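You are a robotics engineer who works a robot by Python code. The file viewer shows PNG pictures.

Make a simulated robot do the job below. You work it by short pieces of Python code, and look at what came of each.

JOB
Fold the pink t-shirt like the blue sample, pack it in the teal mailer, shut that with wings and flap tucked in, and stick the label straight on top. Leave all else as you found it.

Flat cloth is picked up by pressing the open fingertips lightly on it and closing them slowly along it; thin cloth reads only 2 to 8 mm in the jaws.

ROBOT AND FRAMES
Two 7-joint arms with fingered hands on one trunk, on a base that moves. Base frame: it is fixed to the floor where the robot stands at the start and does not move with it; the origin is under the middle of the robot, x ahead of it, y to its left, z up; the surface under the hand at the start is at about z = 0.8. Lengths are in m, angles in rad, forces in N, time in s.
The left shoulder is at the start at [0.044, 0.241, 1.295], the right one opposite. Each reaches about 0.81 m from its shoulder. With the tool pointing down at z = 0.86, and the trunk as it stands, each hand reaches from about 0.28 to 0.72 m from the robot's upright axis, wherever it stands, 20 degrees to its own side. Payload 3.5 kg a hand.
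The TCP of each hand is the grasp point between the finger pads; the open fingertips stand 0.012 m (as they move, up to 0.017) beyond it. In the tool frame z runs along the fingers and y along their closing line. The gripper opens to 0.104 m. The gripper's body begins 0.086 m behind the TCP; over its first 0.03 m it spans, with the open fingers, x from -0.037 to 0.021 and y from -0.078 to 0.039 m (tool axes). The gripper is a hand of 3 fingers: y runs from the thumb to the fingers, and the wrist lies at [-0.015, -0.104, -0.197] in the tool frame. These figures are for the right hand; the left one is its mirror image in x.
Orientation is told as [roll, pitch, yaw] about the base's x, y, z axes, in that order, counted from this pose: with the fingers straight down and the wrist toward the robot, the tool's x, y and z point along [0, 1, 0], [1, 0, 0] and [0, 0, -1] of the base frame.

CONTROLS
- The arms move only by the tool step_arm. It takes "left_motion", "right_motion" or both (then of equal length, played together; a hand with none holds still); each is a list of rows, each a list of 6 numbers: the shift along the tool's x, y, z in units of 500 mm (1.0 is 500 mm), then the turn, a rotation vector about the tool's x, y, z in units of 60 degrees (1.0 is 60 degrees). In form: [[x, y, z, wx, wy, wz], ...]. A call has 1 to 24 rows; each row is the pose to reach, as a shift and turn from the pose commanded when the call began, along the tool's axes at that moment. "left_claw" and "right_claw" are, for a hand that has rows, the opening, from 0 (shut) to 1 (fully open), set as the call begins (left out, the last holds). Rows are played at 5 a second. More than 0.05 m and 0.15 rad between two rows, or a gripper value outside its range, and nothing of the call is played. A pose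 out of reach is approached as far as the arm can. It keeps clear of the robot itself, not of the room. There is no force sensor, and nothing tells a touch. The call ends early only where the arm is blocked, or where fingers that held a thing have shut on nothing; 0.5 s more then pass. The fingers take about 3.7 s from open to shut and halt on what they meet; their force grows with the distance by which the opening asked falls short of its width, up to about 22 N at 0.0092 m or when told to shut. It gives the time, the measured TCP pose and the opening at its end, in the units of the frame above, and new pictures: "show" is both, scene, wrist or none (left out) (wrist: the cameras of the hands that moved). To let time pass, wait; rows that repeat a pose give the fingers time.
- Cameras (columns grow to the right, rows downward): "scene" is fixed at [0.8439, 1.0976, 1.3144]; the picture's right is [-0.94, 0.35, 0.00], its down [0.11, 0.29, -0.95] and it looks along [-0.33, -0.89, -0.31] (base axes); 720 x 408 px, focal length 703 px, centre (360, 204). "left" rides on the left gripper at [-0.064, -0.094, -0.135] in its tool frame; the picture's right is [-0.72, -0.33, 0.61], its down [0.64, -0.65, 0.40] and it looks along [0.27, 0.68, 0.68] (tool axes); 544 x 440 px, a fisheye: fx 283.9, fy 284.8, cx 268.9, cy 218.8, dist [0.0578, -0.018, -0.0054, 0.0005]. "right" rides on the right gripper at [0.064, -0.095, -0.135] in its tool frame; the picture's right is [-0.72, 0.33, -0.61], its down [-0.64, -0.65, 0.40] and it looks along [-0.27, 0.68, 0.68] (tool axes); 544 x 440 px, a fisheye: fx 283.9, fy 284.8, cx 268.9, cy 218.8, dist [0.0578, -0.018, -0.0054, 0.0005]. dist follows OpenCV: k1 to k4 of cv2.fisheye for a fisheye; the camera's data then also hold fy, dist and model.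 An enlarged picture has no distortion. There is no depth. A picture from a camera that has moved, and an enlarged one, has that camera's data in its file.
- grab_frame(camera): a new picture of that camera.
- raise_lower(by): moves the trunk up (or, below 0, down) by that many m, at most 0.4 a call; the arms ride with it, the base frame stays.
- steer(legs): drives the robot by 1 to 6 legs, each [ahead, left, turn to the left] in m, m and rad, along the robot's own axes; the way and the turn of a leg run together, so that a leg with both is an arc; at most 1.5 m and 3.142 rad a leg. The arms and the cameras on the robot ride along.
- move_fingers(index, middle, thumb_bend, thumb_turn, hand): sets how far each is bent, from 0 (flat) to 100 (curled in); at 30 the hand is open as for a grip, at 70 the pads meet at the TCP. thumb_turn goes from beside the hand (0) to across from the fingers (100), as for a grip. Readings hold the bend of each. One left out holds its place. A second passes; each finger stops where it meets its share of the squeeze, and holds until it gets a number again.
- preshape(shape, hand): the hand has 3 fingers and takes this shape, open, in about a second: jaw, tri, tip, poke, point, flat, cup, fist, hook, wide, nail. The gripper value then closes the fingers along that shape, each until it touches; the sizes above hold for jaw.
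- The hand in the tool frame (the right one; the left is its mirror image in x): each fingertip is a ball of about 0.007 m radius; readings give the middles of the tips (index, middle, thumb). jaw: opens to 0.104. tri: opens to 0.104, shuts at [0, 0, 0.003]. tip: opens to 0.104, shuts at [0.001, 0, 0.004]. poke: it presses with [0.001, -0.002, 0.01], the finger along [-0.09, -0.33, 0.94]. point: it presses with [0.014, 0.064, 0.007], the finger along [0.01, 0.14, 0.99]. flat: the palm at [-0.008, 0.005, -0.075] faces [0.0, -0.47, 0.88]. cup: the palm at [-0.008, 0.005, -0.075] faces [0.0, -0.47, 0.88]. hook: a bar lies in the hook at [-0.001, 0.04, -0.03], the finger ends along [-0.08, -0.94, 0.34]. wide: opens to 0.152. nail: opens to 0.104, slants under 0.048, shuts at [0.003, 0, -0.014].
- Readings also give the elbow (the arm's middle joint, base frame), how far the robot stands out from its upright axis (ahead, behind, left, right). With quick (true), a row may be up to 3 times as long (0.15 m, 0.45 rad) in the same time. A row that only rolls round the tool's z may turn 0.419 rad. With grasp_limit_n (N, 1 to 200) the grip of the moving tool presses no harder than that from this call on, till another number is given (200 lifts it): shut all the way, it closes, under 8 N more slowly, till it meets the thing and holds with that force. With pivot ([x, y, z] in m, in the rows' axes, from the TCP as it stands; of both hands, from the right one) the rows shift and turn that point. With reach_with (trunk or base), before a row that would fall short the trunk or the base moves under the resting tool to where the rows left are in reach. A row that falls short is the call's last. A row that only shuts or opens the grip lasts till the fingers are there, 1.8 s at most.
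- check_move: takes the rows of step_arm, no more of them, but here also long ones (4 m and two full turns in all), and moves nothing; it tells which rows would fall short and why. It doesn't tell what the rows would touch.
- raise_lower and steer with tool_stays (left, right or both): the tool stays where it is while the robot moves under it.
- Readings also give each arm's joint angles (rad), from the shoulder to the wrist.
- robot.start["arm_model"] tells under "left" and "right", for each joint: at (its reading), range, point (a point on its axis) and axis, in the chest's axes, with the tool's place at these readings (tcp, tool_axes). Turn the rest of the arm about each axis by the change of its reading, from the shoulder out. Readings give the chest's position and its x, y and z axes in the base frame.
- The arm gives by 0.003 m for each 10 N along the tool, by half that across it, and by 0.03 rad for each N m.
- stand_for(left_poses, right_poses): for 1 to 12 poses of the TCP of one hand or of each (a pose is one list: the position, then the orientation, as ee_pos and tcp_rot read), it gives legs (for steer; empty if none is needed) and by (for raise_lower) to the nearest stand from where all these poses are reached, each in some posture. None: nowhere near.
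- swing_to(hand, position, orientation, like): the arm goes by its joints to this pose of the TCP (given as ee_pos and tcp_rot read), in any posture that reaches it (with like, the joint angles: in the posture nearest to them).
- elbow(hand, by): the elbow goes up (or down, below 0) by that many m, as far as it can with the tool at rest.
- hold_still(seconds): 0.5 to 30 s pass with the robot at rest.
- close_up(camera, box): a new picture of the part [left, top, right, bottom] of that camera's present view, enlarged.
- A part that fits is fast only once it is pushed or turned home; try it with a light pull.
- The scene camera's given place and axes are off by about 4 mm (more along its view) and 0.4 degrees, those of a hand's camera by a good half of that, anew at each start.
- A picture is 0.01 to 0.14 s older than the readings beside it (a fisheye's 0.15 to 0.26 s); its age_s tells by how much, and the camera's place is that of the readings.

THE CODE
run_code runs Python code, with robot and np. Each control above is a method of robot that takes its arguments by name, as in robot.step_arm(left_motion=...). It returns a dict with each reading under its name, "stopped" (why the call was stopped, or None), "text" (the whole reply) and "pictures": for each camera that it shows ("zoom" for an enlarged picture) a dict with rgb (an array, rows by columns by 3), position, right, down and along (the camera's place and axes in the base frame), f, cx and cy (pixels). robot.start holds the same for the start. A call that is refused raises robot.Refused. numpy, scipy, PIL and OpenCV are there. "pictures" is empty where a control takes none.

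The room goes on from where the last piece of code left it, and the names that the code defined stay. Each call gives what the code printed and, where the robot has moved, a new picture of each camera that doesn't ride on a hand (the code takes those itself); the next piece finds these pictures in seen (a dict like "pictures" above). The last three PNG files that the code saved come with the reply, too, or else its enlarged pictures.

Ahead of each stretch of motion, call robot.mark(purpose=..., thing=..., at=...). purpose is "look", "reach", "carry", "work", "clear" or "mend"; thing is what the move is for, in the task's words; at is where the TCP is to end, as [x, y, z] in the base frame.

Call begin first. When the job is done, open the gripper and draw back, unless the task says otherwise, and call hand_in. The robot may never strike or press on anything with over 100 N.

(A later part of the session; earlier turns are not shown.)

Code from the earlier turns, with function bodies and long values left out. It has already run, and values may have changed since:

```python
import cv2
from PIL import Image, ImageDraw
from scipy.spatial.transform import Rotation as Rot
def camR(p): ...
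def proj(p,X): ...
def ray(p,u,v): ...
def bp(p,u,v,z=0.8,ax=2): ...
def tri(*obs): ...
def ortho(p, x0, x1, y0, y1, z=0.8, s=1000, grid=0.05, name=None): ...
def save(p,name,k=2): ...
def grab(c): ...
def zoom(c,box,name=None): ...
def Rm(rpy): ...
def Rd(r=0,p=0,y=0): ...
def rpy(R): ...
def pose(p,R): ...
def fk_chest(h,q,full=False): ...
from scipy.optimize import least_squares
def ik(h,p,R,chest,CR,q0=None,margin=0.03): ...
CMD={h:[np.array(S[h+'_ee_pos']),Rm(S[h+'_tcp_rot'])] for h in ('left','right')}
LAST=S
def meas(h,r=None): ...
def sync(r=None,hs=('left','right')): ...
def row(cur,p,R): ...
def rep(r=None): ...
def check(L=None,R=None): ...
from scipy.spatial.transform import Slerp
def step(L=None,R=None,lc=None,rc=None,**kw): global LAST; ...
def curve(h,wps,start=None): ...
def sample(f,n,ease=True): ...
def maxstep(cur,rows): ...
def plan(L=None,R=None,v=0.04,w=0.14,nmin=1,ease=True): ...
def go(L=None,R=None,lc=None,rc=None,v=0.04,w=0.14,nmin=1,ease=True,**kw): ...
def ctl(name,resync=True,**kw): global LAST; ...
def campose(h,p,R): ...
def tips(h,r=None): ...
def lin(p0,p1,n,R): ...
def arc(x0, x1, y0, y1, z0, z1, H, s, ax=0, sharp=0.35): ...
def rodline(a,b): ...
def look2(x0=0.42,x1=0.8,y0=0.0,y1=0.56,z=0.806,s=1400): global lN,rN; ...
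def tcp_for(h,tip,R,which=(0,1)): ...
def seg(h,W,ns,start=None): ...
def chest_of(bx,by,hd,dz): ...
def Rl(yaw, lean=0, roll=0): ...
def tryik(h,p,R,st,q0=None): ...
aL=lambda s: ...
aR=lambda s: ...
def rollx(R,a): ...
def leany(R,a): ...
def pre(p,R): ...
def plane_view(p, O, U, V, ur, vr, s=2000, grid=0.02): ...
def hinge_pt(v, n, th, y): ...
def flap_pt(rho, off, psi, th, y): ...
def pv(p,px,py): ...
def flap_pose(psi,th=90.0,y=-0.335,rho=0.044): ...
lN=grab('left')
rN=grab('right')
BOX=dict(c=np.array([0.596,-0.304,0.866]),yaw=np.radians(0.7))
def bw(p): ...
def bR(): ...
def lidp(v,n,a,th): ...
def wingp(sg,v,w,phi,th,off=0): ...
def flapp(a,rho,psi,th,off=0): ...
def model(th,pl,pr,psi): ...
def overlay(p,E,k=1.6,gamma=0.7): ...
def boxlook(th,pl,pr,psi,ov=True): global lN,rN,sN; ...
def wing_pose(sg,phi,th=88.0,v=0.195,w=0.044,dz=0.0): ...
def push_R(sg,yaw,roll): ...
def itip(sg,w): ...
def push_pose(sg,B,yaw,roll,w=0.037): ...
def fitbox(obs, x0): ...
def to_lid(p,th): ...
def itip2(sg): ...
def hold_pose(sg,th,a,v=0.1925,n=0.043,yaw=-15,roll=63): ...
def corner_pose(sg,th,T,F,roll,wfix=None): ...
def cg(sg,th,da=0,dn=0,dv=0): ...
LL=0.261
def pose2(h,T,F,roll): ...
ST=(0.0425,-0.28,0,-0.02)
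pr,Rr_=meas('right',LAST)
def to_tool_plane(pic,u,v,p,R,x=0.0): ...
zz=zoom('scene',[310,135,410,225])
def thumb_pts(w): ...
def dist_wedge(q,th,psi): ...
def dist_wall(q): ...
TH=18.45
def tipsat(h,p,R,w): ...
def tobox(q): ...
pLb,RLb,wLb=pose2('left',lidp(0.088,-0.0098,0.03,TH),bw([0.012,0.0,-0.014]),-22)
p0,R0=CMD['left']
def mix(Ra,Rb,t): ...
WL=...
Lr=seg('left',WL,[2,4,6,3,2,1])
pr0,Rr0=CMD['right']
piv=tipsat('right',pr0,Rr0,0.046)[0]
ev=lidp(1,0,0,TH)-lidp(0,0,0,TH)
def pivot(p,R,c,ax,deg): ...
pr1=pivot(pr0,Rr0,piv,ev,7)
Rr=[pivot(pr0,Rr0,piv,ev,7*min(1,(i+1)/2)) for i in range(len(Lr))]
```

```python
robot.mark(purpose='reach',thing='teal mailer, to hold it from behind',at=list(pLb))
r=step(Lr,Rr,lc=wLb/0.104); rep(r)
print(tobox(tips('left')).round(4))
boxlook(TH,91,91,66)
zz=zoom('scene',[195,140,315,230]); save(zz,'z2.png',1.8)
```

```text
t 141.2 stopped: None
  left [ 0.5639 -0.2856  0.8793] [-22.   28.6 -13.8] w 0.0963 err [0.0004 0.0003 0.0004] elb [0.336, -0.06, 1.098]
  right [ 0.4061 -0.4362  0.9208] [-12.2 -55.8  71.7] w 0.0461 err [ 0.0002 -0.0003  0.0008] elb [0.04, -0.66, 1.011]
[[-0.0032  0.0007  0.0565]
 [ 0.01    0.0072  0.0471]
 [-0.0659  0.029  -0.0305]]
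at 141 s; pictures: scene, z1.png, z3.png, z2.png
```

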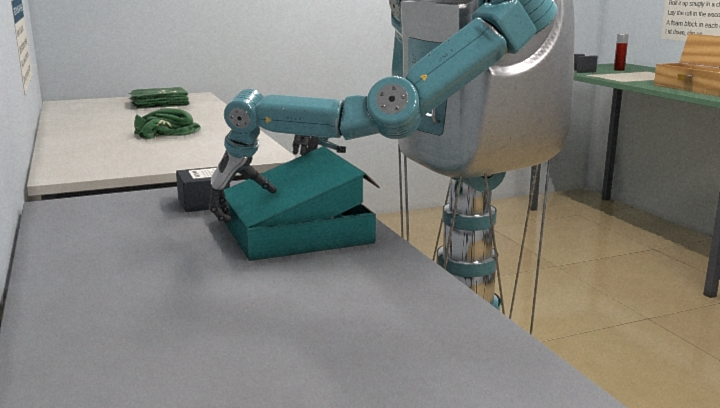

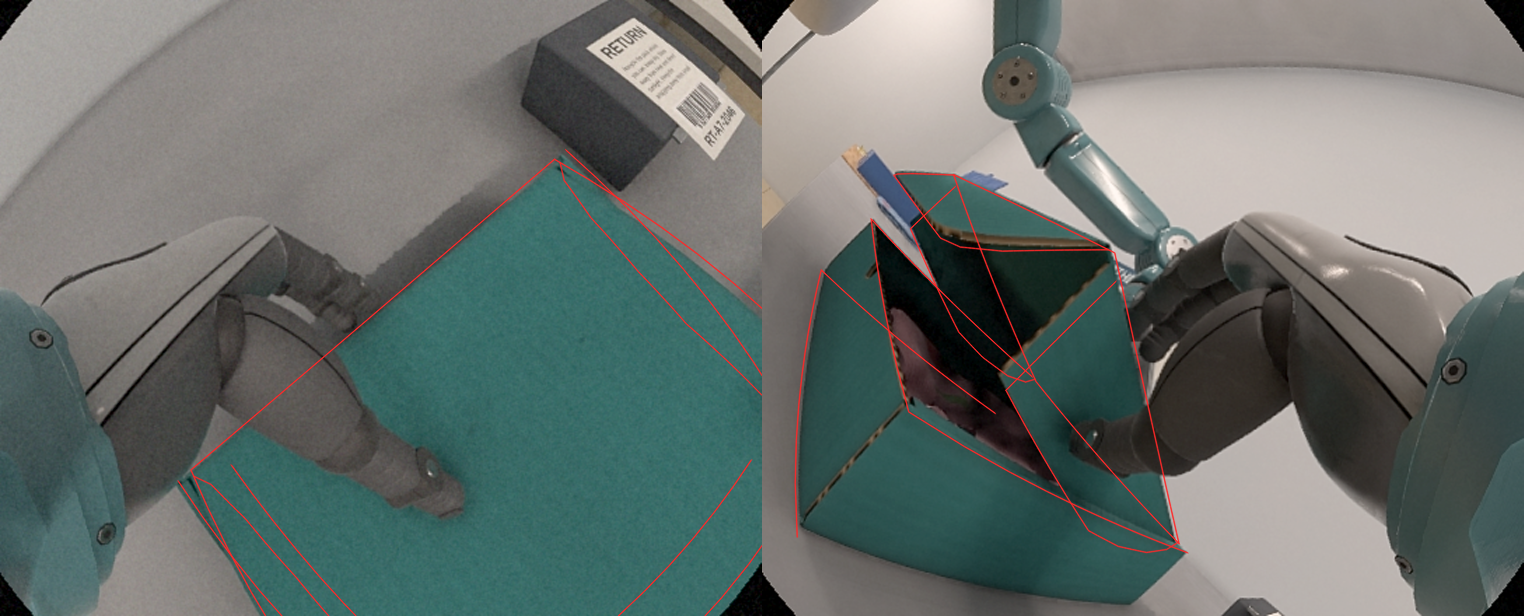

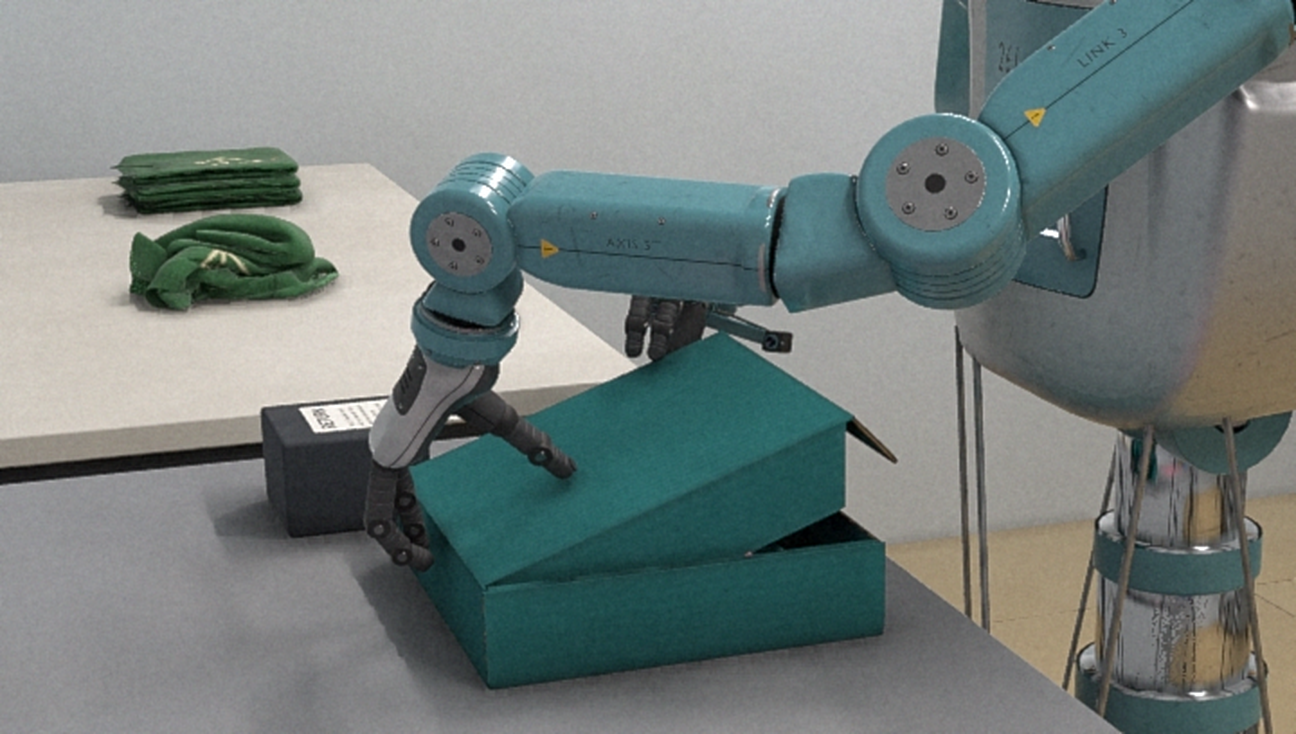

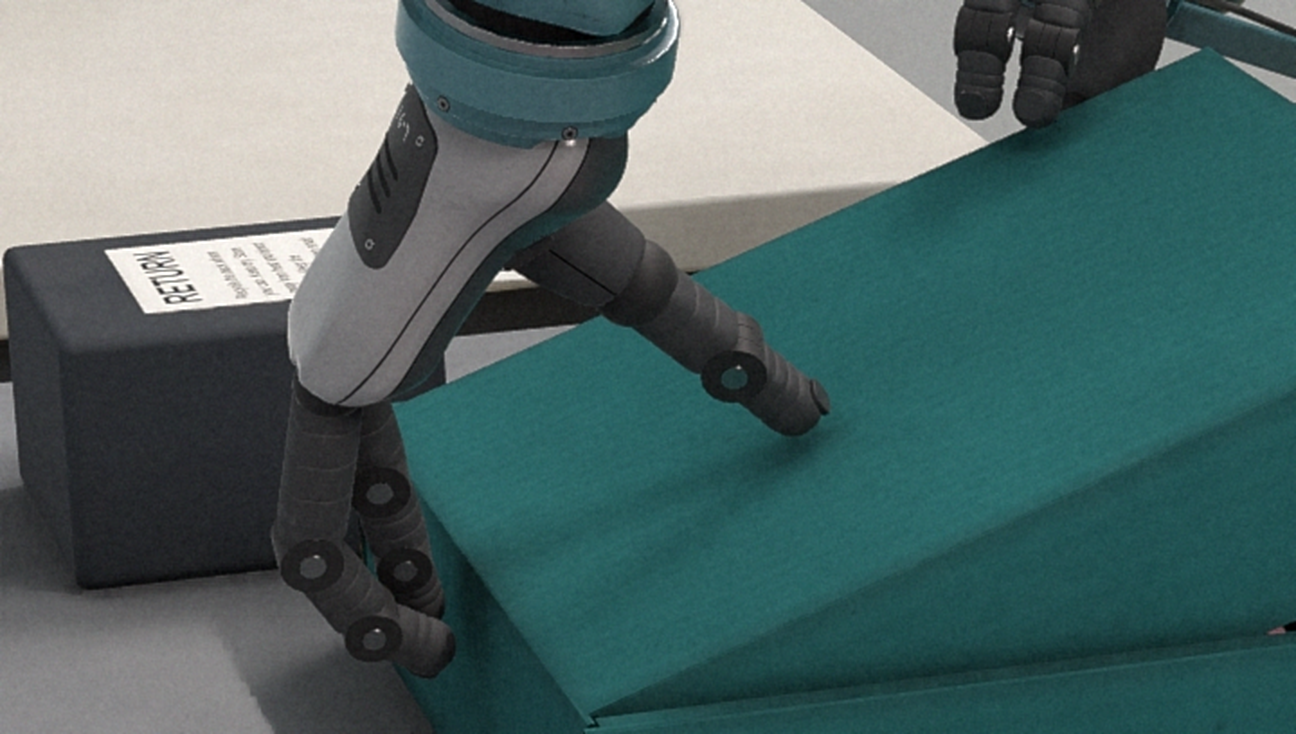

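```python
import types
used=set()
for n,f in list(globals().items()):
    if isinstance(f,types.FunctionType) and f.__globals__ is globals():
        def names(c):
            s=set(c.co_names)
            for k_ in c.co_consts:
                if isinstance(k_,types.CodeType): s|=names(k_)
            return s
        used|={x for x in names(f.__code__) if x in globals() and not isinstance(globals()[x],(types.FunctionType,types.ModuleType,type))}
print(sorted(used))
R0=np.array([[0,1,0],[1,0,0],[0,0,-1.]])
print(tobox(tips('left')).round(4), np.abs(meas('left',LAST)[1]-CMD['left'][1]).max())
lab3=grab('left'); lab3z=zoom('left',[360,0,544,149]); save(lab3z,'z1.png',2)
lab3s=zoom('scene',[170,155,260,215]); save(lab3s,'z2.png',1.8)
```

```text
['AM', 'BOX', 'CMD', 'FF', 'HW', 'HX', 'HZ', 'LAST', 'LL', 'P', 'R0', 'Rzb', 'S', 'T', 'TT', 'WPROF', 'bx', 'by', 'lN', 'rN', 'robot', 's0', 's1', 'sN', 'tb', 'x']
[[ 0.0117 -0.0004 -0.0139]
 [ 0.0127  0.0162 -0.019 ]
 [-0.081   0.0307  0.0381]] 0.0012971281076539776
at 141 s; pictures: z1.png, z2.png
```

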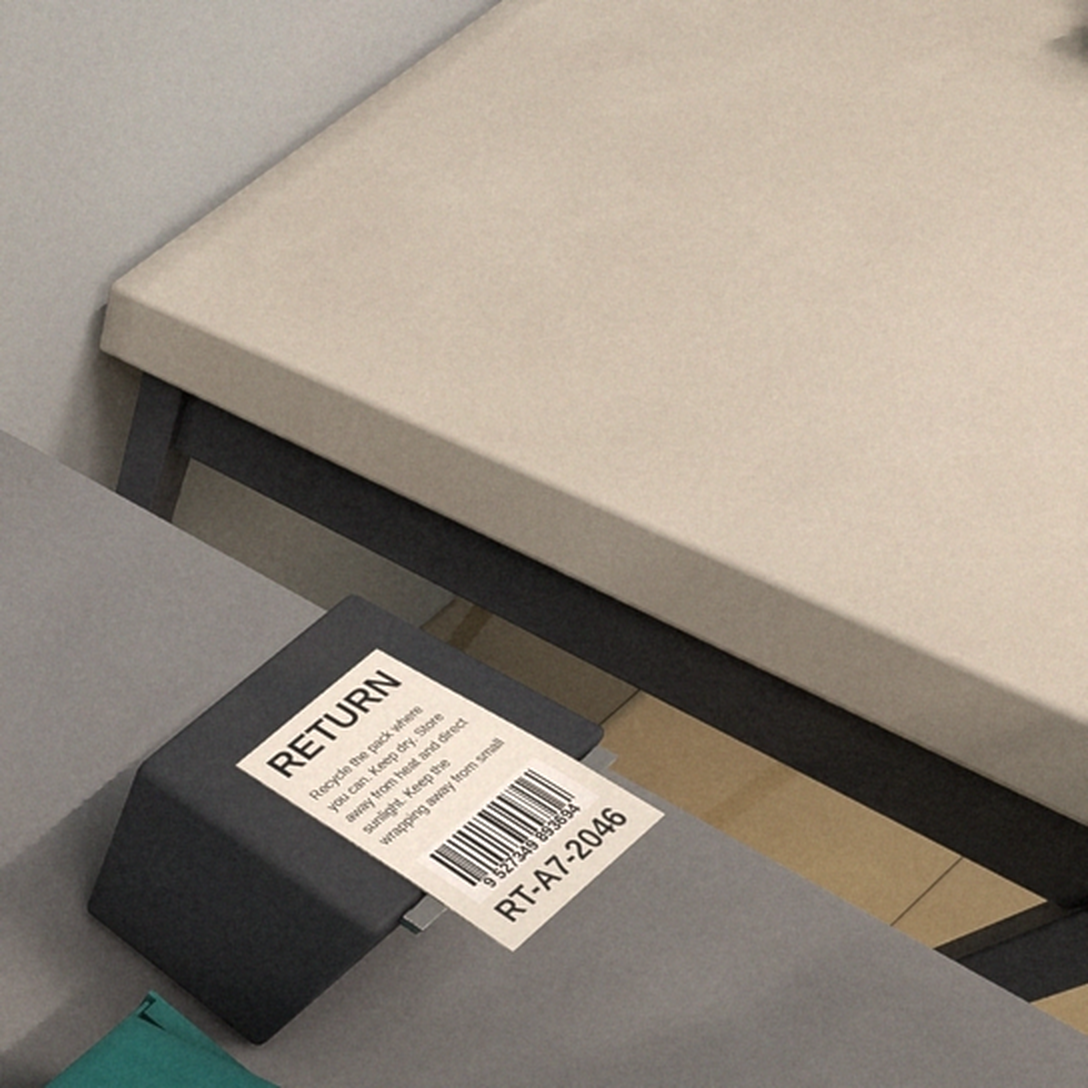

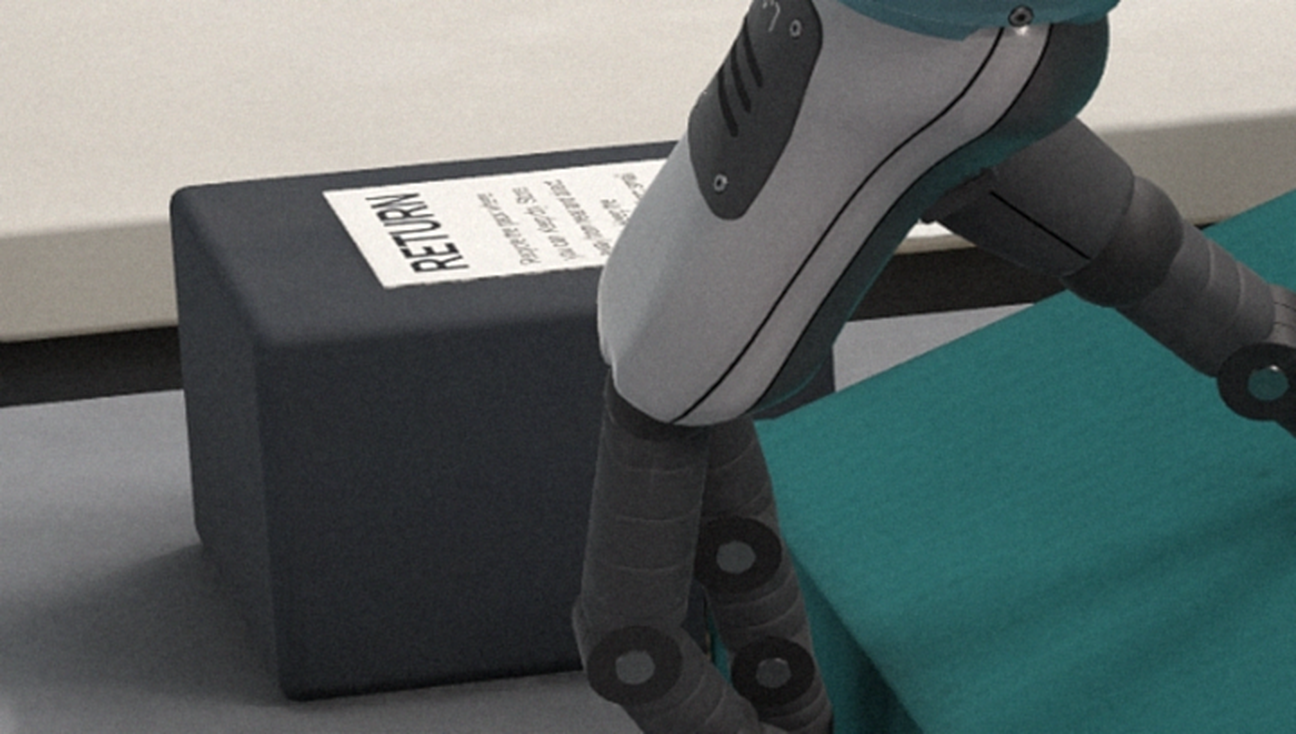

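```python
aT=-0.06; RHO=0.033
def tk(th,psi,gap=0.0,dn=0.0):
    """right hand: thumb on the flap at angle psi; hand shape and orientation fixed in the lid's frame"""
    T_=flapp(aT,RHO,108,10,0.009); F_=lidp(0.220,-0.0168,aT+0.025,10)
    p,R,w=pose2('right',T_,F_,35)
    Q=Rot.from_rotvec(bR()@np.array([0,1.,0])*np.radians(th-10)).as_matrix()
    R=Q@R; Tw=flapp(aT,RHO,psi,th,0.009+gap)+(lidp(0,dn,0,th)-lidp(0,0,0,th))
    return Tw-R@np.array([0,-(w/2+0.0075),0.0025]),R,w
for th,psi in ((18.8,66),(18.8,90),(17,108),(10,108)):
    p,R,w=tk(th,psi); print(th,psi,'w',round(w,4),p.round(3),'cam',(p+R@np.array([0.064,-0.095,-0.135])).round(3),[to_lid(q,th).round(4) for q in tipsat('right',p,R,w)])
    print('   clear',np.round([dist_wedge(p+R@np.array(q),th,psi)-r for q,r in thumb_pts(w)],3),'wall',round(min(dist_wall(p+R@np.array(q))-r for q,r in thumb_pts(w)),4)); tryik('right',p,R,ST)
def dist_lid3(q,th,psi):
    d=dist_wedge(q,th,psi); v,n,a=to_lid(q,th)
    dw=np.linalg.norm([max(v-0.255+max(n,0)*0.35,0),max(n-0.055,-n,0),abs(a)-0.132])-0.0015
    return min(d,dw)
pc,Rc=CMD['right']; pe,Re,we=tk(18.8,66,0.010)
def fromthumb(Tl,R,w,th=18.8): return lidp(*Tl,th)-R@np.array([0,-(w/2+0.0075),0.0025]),R
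WR=[fromthumb((0.207,0.022,-0.157),mix(Rc,Re,0.12),0.05),fromthumb((0.258,0.002,-0.160),mix(Rc,Re,0.42),0.054),fromthumb((0.297,0.004,-0.125),mix(Rc,Re,0.72),0.054),fromthumb((0.300,0.016,-0.08),mix(Rc,Re,0.95),0.054),(pe,Re)]
Rr=seg('right',WR,[2,2,2,2,2])
print('rot',np.degrees(Rot.from_matrix(Rc.T@Re).magnitude()))
for i,(p,R) in enumerate(Rr):
    tp=tipsat('right',p,R,we)
    print(i,p.round(3),'thumb',np.round([dist_lid3(p+R@np.array(q),18.8,66)-r for q,r in thumb_pts(we)],3),'fing',np.round([dist_lid3(q,18.8,66)-0.008 for q in tp[:2]],3),'cam',(p+R@np.array([0.064,-0.095,-0.135])).round(3))
t=check(None,Rr)
```

```text
18.8 66 w 0.0543 [ 0.349 -0.358  0.95 ] cam [ 0.218 -0.444  1.032] [array([ 0.2431, -0.0242, -0.0346]), array([ 0.2316, -0.0185, -0.0451]), array([ 0.2828,  0.0271, -0.0598])]
   clear [-0.     0.014  0.026  0.036  0.04   0.051  0.046] wall 0.0592
right [ 0.349 -0.358  0.95 ] e 0.0 0.0 q [-0.44  0.06  0.05  2.29  1.19 -1.01 -0.54] elb [-0.033 -0.539  0.999] wr [ 0.245 -0.541  1.027] d 0.293
18.8 90 w 0.0543 [ 0.359 -0.358  0.94 ] cam [ 0.227 -0.444  1.022] [array([ 0.2305, -0.0177, -0.0346]), array([ 0.2189, -0.012 , -0.0451]), array([ 0.2701,  0.0337, -0.0598])]
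   clear [0.    0.012 0.02  0.027 0.025 0.037 0.036] wall 0.0478
right [ 0.359 -0.358  0.94 ] e 0.0 0.0 q [-0.4   0.08  0.03  2.23  1.2  -0.98 -0.55] elb [-0.024 -0.544  0.996] wr [ 0.255 -0.541  1.017] d 0.307
17 108 w 0.0543 [ 0.366 -0.358  0.928] cam [ 0.233 -0.444  1.006] [array([ 0.2198, -0.0165, -0.0346]), array([ 0.2083, -0.0108, -0.0451]), array([ 0.2595,  0.0348, -0.0598])]
   clear [0.    0.01  0.014 0.017 0.015 0.029 0.035] wall 0.0351
right [ 0.366 -0.358  0.928] e 0.0 0.0 q [-0.39  0.12  0.    2.17  1.26 -0.9  -0.62] elb [-0.019 -0.556  0.995] wr [ 0.261 -0.541  1.002] d 0.322
10 108 w 0.0543 [ 0.36  -0.358  0.9  ] cam [ 0.218 -0.444  0.961] [array([ 0.2198, -0.0165, -0.0346]), array([ 0.2083, -0.0108, -0.0451]), array([ 0.2595,  0.0348, -0.0598])]
   clear [0.    0.01  0.014 0.017 0.015 0.029 0.035] wall 0.0033
right [ 0.36  -0.358  0.9  ] e 0.0 0.0 q [-0.23  0.74 -0.56  2.04  2.33 -0.15 -1.47] elb [ 0.042 -0.712  1.045] wr [ 0.247 -0.541  0.96 ] d 0.352
rot 47.227283782193716
0 [ 0.405 -0.443  0.928] thumb [0.012 0.025 0.039 0.051 0.051 0.06  0.064] fing [0.013 0.019] cam [ 0.269 -0.557  0.922]
1 [ 0.403 -0.449  0.94 ] thumb [0.017 0.03  0.043 0.055 0.056 0.067 0.075] fing [0.023 0.028] cam [ 0.265 -0.56   0.939]
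2 [ 0.389 -0.452  0.959] thumb [0.019 0.031 0.045 0.057 0.063 0.079 0.087] fing [0.038 0.041] cam [ 0.248 -0.558  0.972]
3 [ 0.369 -0.453  0.975] thumb [0.019 0.032 0.049 0.066 0.076 0.094 0.099] fing [0.047 0.048] cam [ 0.227 -0.555  1.002]
4 [ 0.35  -0.442  0.979] thumb [0.014 0.032 0.051 0.068 0.079 0.097 0.097] fing [0.045 0.045] cam [ 0.208 -0.539  1.021]
5 [ 0.338 -0.421  0.981] thumb [0.022 0.036 0.052 0.067 0.077 0.093 0.09 ] fing [0.043 0.04 ] cam [ 0.198 -0.514  1.037]
6 [ 0.336 -0.398  0.975] thumb [0.022 0.036 0.049 0.06  0.068 0.082 0.077] fing [0.036 0.032] cam [ 0.199 -0.488  1.042]
7 [ 0.335 -0.378  0.967] thumb [0.02  0.034 0.046 0.057 0.061 0.072 0.065] fing [0.026 0.021] cam [ 0.202 -0.465  1.044]
8 [ 0.337 -0.366  0.961] thumb [0.016 0.029 0.041 0.052 0.056 0.067 0.059] fing [0.022 0.016] cam [ 0.205 -0.453  1.041]
9 [ 0.341 -0.359  0.957] thumb [0.01  0.024 0.036 0.046 0.05  0.06  0.054] fing [0.019 0.013] cam [ 0.21  -0.445  1.039]
every row is in reach
right fingertips at the last pose, as now bent (base frame): [[0.364, -0.343, 0.973], [0.373, -0.353, 0.963], [0.317, -0.366, 0.941]]
at 141 s; pictures: scene
```

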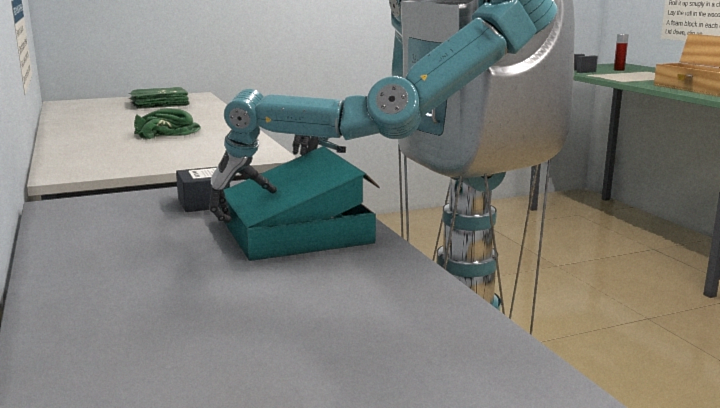

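```python
push=[tk(18.8,66,0.002)[:2],tk(18.8,76)[:2],tk(18.7,87)[:2],tk(18.4,97)[:2],tk(18,104)[:2],tk(17.5,108)[:2]]
t=check(None,Rr+push)
assert 'fall short' not in t
robot.mark(purpose='work',thing='flap of the teal mailer',at=list(push[-1][0]))
r=step(None,Rr+push,rc=we/0.104); rep(r)
print([to_lid(q,17.5).round(4) for q in tips('right')]); print(tobox(tips('left')).round(4))
boxlook(17.5,91,91,108)
zz=zoom('scene',[300,135,400,235]); save(zz,'z2.png',1.8)
```

```text
every row is in reach
right fingertips at the last pose, as now bent (base frame): [[0.389, -0.342, 0.947], [0.398, -0.353, 0.937], [0.342, -0.366, 0.914]]
t 144.9 stopped: None
  left [ 0.5643 -0.2859  0.8799] [-22.   28.5 -13.7] w 0.0964 err [ 0.0008 -0.      0.001 ] elb [0.336, -0.06, 1.098]
  right [ 0.3664 -0.3586  0.9312] [ 38.2 -29.6  21. ] w 0.0543 err [-0.0005 -0.0003  0.0008] elb [0.117, -0.763, 1.097]
[array([ 0.2204, -0.0172, -0.0346]), array([ 0.2087, -0.0119, -0.0459]), array([ 0.2615,  0.0342, -0.0599])]
[[ 0.0141  0.0006 -0.0142]
 [ 0.0134  0.0154 -0.0193]
 [-0.0807  0.0304  0.0386]]
at 145 s; pictures: scene, z1.png, z3.png, z2.png
```

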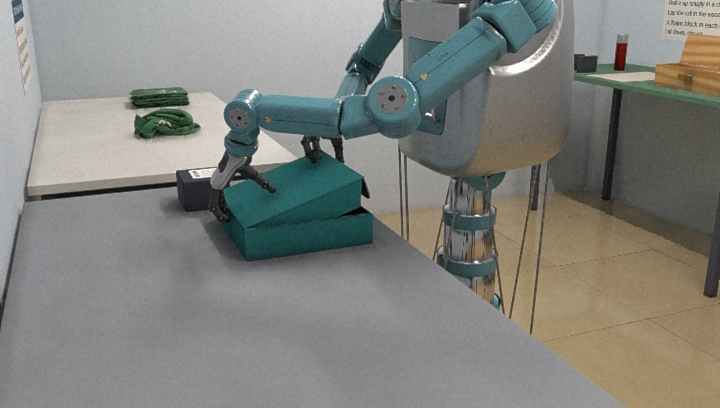

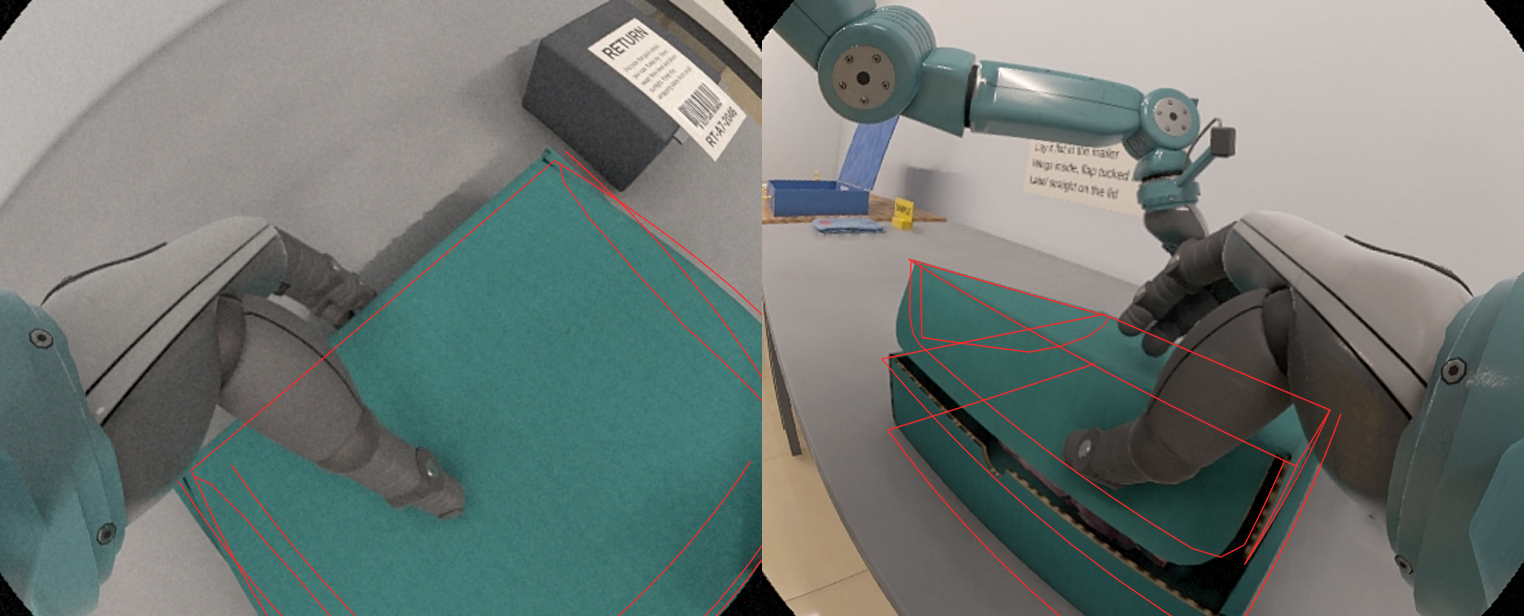

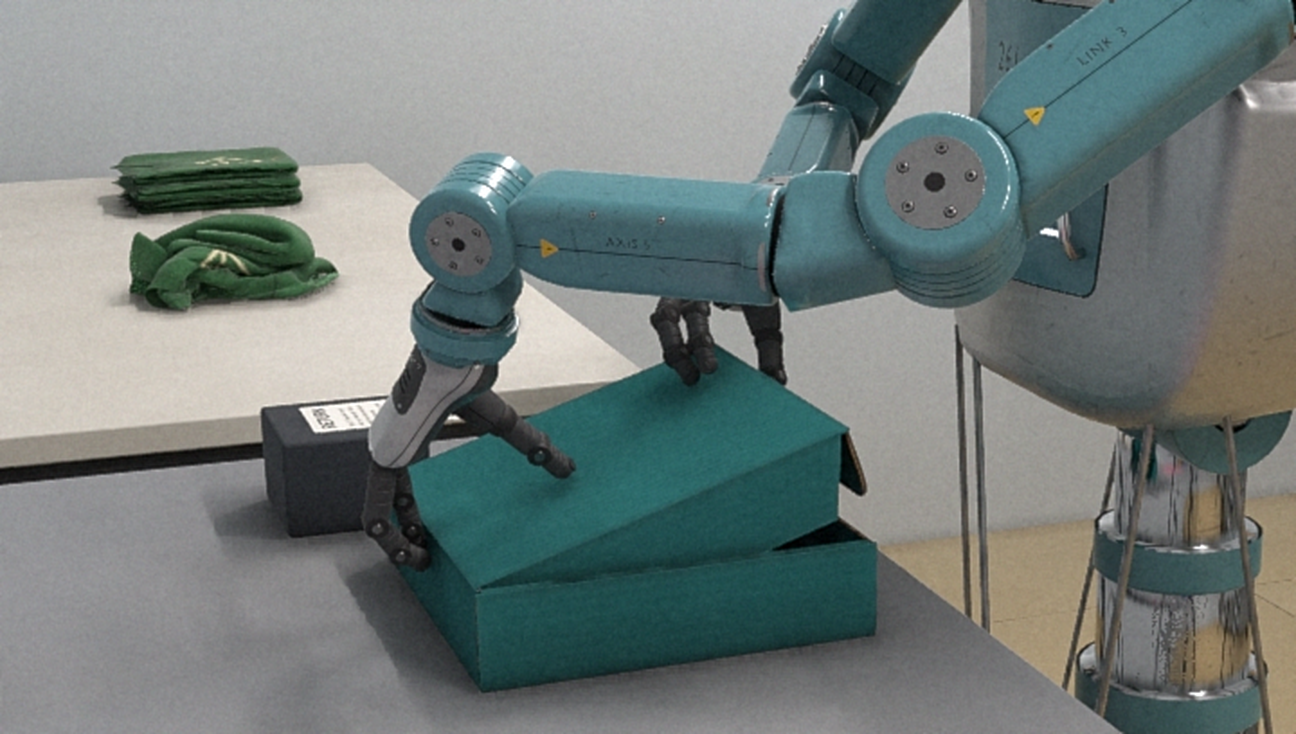

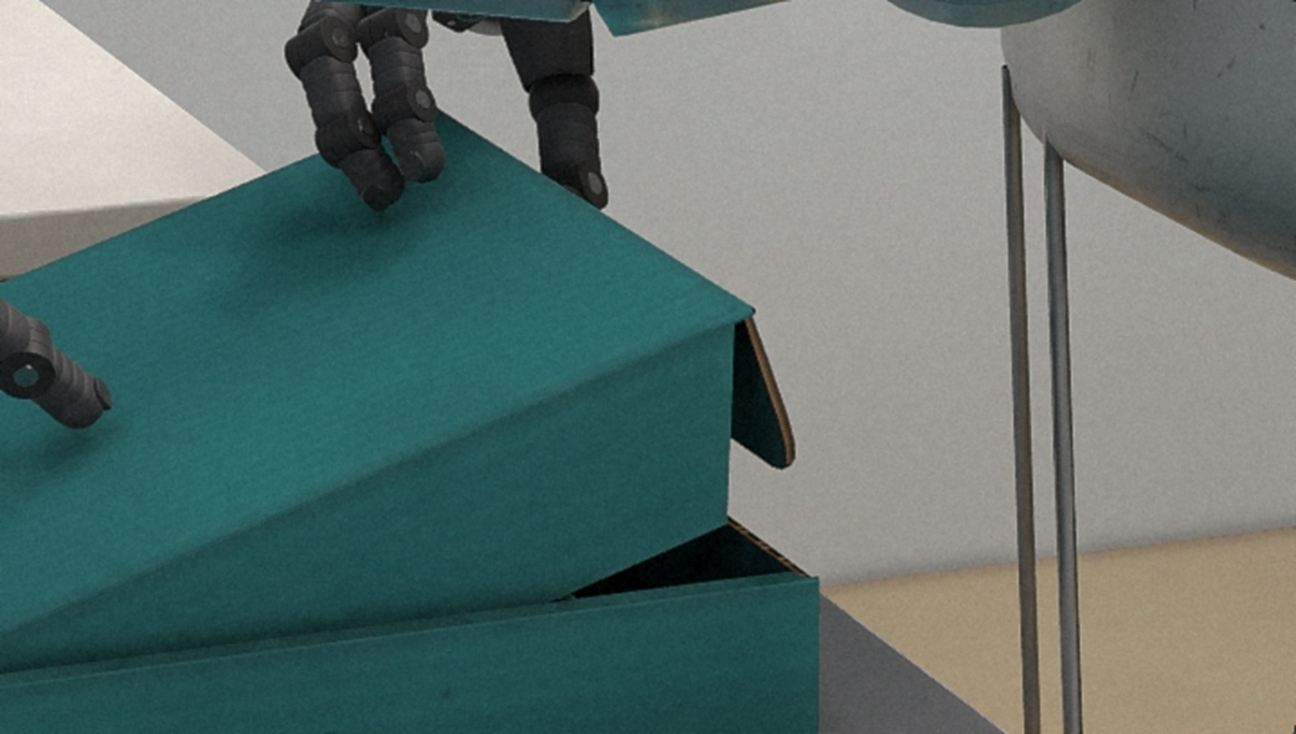

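```python
def gsave(p,name,k,g=0.65):
    im=cv2.resize(np.clip(255*(p['rgb']/255.)**g,0,255).astype(np.uint8),None,fx=k,fy=k,interpolation=cv2.INTER_CUBIC); Image.fromarray(im).save(name)
gsave(rN,'z1.png',2.5); gsave(lN,'z2.png',2.5)
```

```text
at 145 s; pictures: z1.png, z2.png
```

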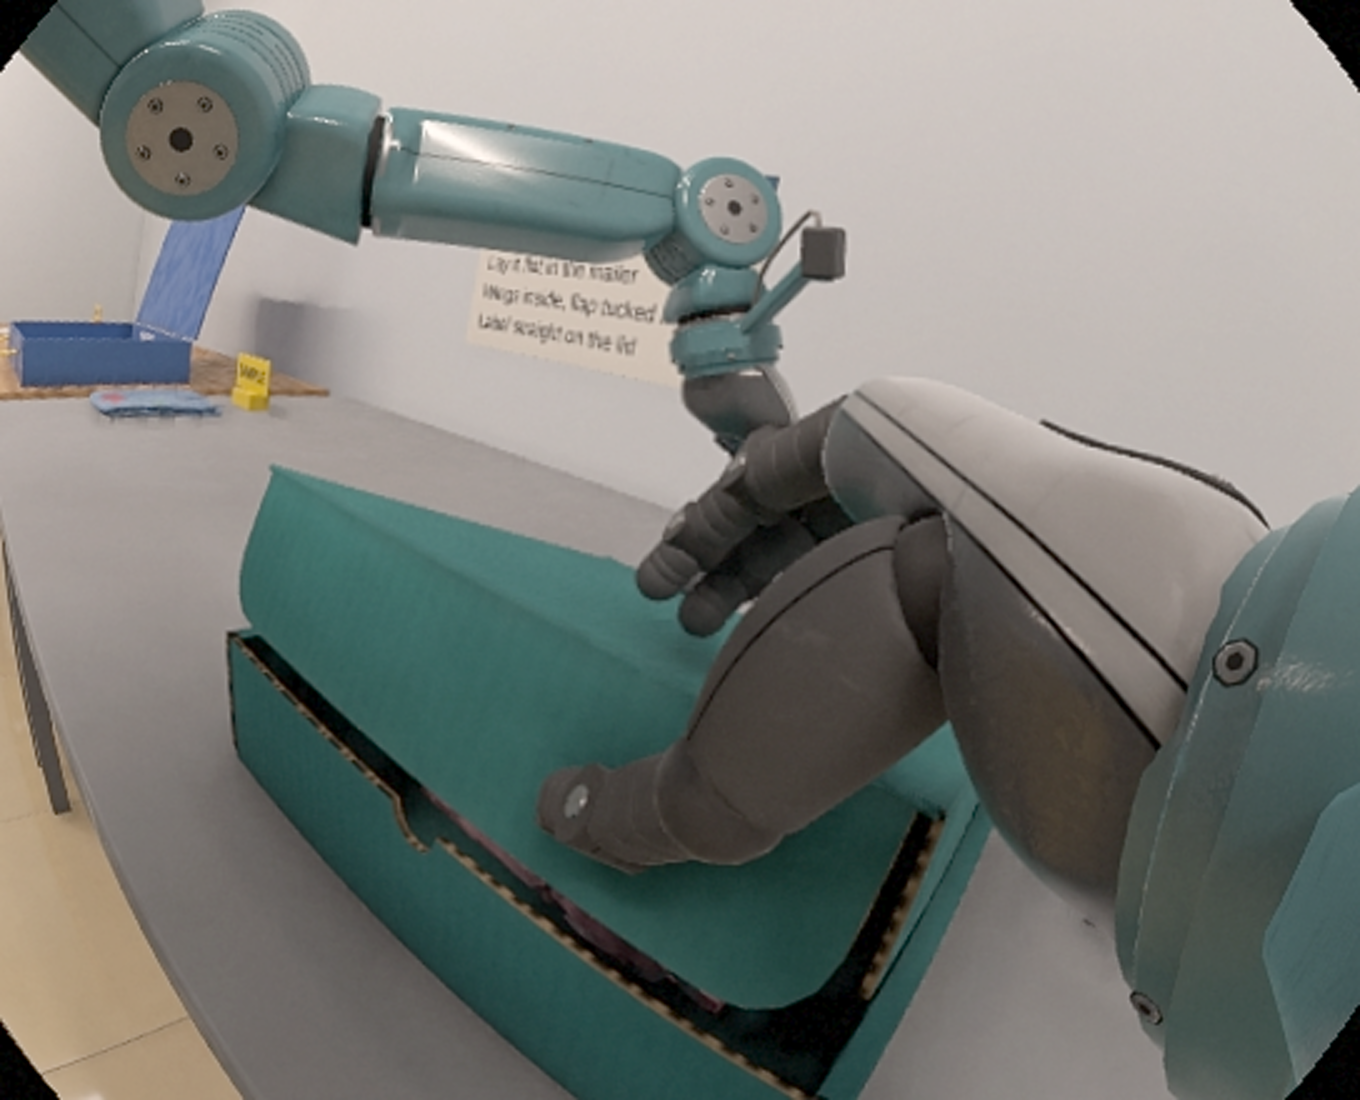

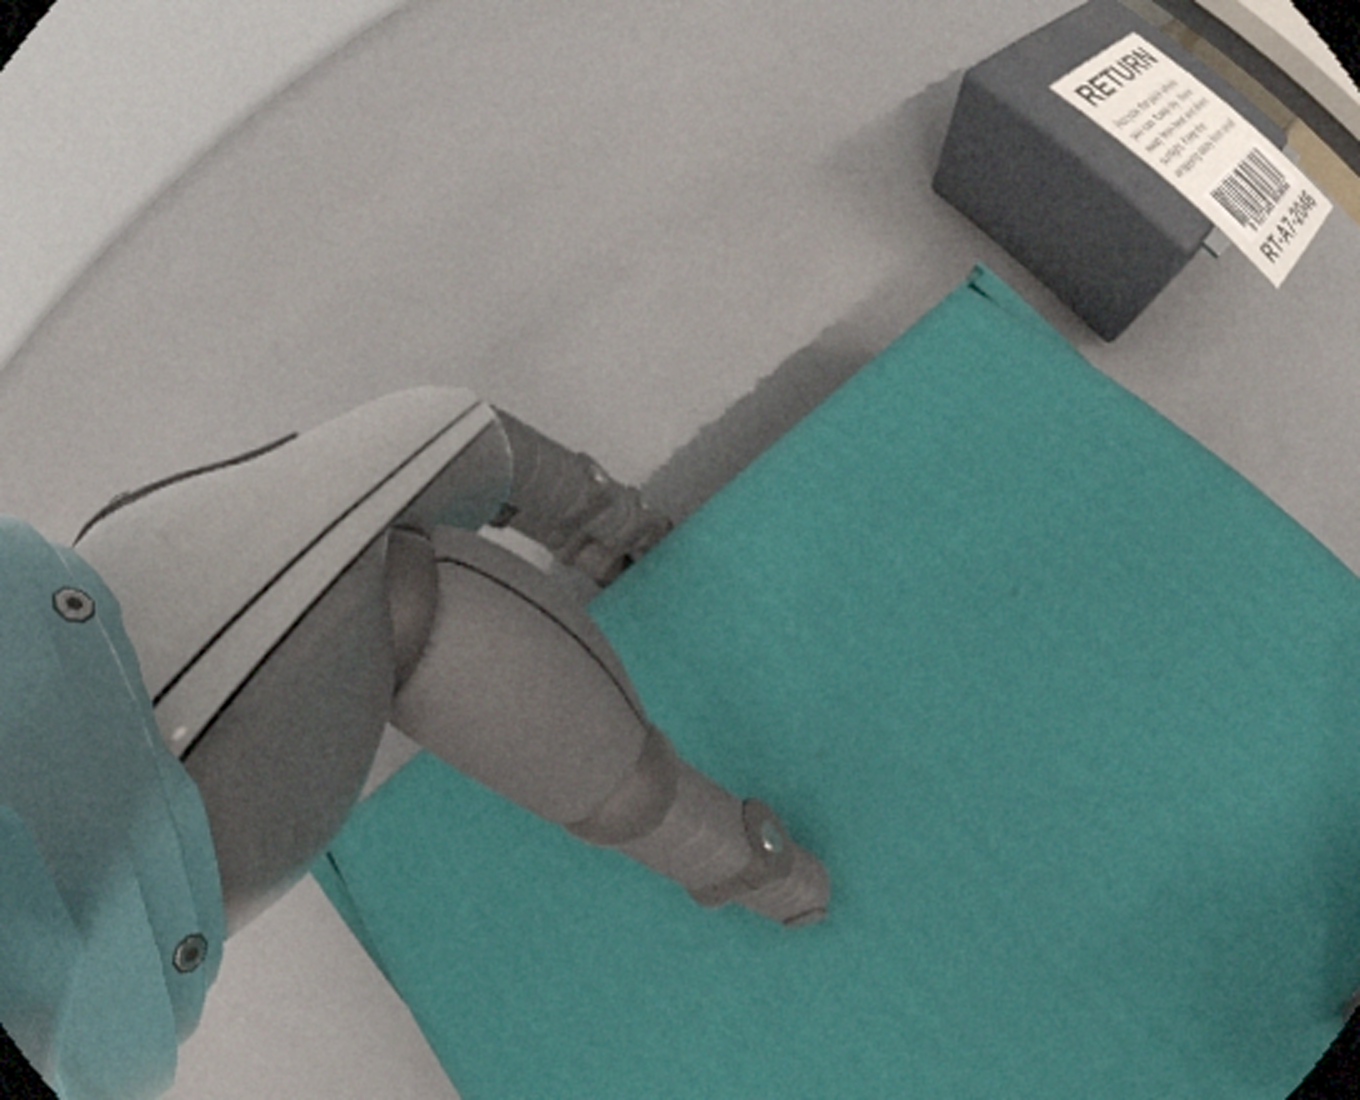

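```python
def fitall(pts,lines,x0,k=2.5):
    B0=dict(BOX)
    def res(x):
        BOX['c']=np.array([x[0],x[1],0.866]); BOX['yaw']=np.radians(x[2]); out=[]
        for pic,u,v,fn in pts: out+=list(proj(pic,fn(x))-np.array([u,v])/k)
        for pic,u,v,fn in lines:
            A,B=fn(x); o=np.array(pic['position']); n=np.cross(A-o,B-o); n/=np.linalg.norm(n); d=ray(pic,u/k,v/k); out.append(pic['f']*(n@d)/np.linalg.norm(d))
        return np.r_[out,1e-3*(x-np.array(x0))]
    s_=least_squares(res,x0,x_scale=[0.002,0.002,0.5,0.5,2][:len(x0)]); print(s_.x.round(4),s_.fun.round(1)); BOX.update(B0); return s_.x
pts=[(rN,228,634,lambda x:bw([-0.2637,0.1411,0])),(rN,238,757,lambda x:bw([-0.2637,0.1411,-0.064])),(rN,425,850,lambda x:bw([-0.2637,0.001,-0.0098])),
     (rN,273,465,lambda x:lidp(0.2623,0,0.132,x[3])),(rN,945,815,lambda x:lidp(0.2623,0,-0.132,x[3])),(lN,979,263,lambda x:bw([0.001,-0.141,0]))]
fe=lambda x:(flapp(0.1,0.055,x[4],x[3],0.0013),flapp(-0.1,0.055,x[4],x[3],0.0013))
lines=[(rN,785,1097,lambda x:(bw([-0.2637,0.14,0]),bw([-0.2637,-0.14,0])))]+[(rN,u,v,fe) for u,v in ((300,672),(420,782),(560,900),(700,992))]+[(lN,u,v,lambda x:(bw([0.001,0.14,0]),bw([0.001,-0.14,0]))) for u,v in ((590,603),(370,795))]
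xf=fitall(pts,lines,[0.602,-0.304,0.7,17,95])
```

```text
[ 0.6021 -0.2999  1.1598 17.2472 82.0356] [ 0.7  1.5  0.1  1.3 -4.7 -2.  -1.8 -0.7  1.7  0.8  0.5 -0.1  0.9 -1.
 -0.6  1.4 -0.2  1.7  1.8  0.   0.   0.   0.  -0. ]
at 145 s; pictures: none, as the robot has not moved
```

```python
BOX['c']=np.array([0.6036,-0.301,0.866]); BOX['yaw']=np.radians(1.1)
aT=to_lid(tips('right')[2],17.2)[2]; print(aT,to_lid(tips('right')[2],17.2))
rows=[tk(17.1,101)[:2],tk(16.6,107)[:2],tk(15.6,110)[:2],tk(14.3,110)[:2]]
print([r_[0].round(4) for r_ in rows],CMD['right'][0].round(4))
robot.mark(purpose='work',thing='flap of the teal mailer',at=list(rows[-1][0]))
r=step(None,rows); rep(r)
print([to_lid(q,14.3).round(4) for q in tips('right')]); print(tobox(tips('left')).round(4))
boxlook(14.3,91,91,108)
zz=zoom('scene',[320,155,400,235]); save(zz,'z2.png',1.8)
```

```text
-0.060971700171723375 [ 0.26934954  0.03522411 -0.0609717 ]
[array([ 0.3704, -0.3579,  0.93  ]), array([ 0.3733, -0.3579,  0.9269]), array([ 0.374 , -0.3579,  0.9225]), array([ 0.3728, -0.3579,  0.9172])] [ 0.3669 -0.3583  0.9304]
t 146.4 stopped: None
  left [ 0.5654 -0.2854  0.88  ] [-21.9  28.4 -13.5] w 0.0961 err [0.0019 0.0005 0.0011] elb [0.336, -0.06, 1.099]
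  right [ 0.3722 -0.3585  0.918 ] [ 37.1 -32.5  21.7] w 0.0545 err [-0.0006 -0.0006  0.0008] elb [0.089, -0.744, 1.071]
[array([ 0.2192, -0.0173, -0.036 ]), array([ 0.2075, -0.0118, -0.0474]), array([ 0.2597,  0.0361, -0.0618])]
[[ 0.0067 -0.0022 -0.0139]
 [ 0.0071  0.0131 -0.0191]
 [-0.0871  0.0284  0.0387]]
at 146 s; pictures: scene, z1.png, z3.png, z2.png
```

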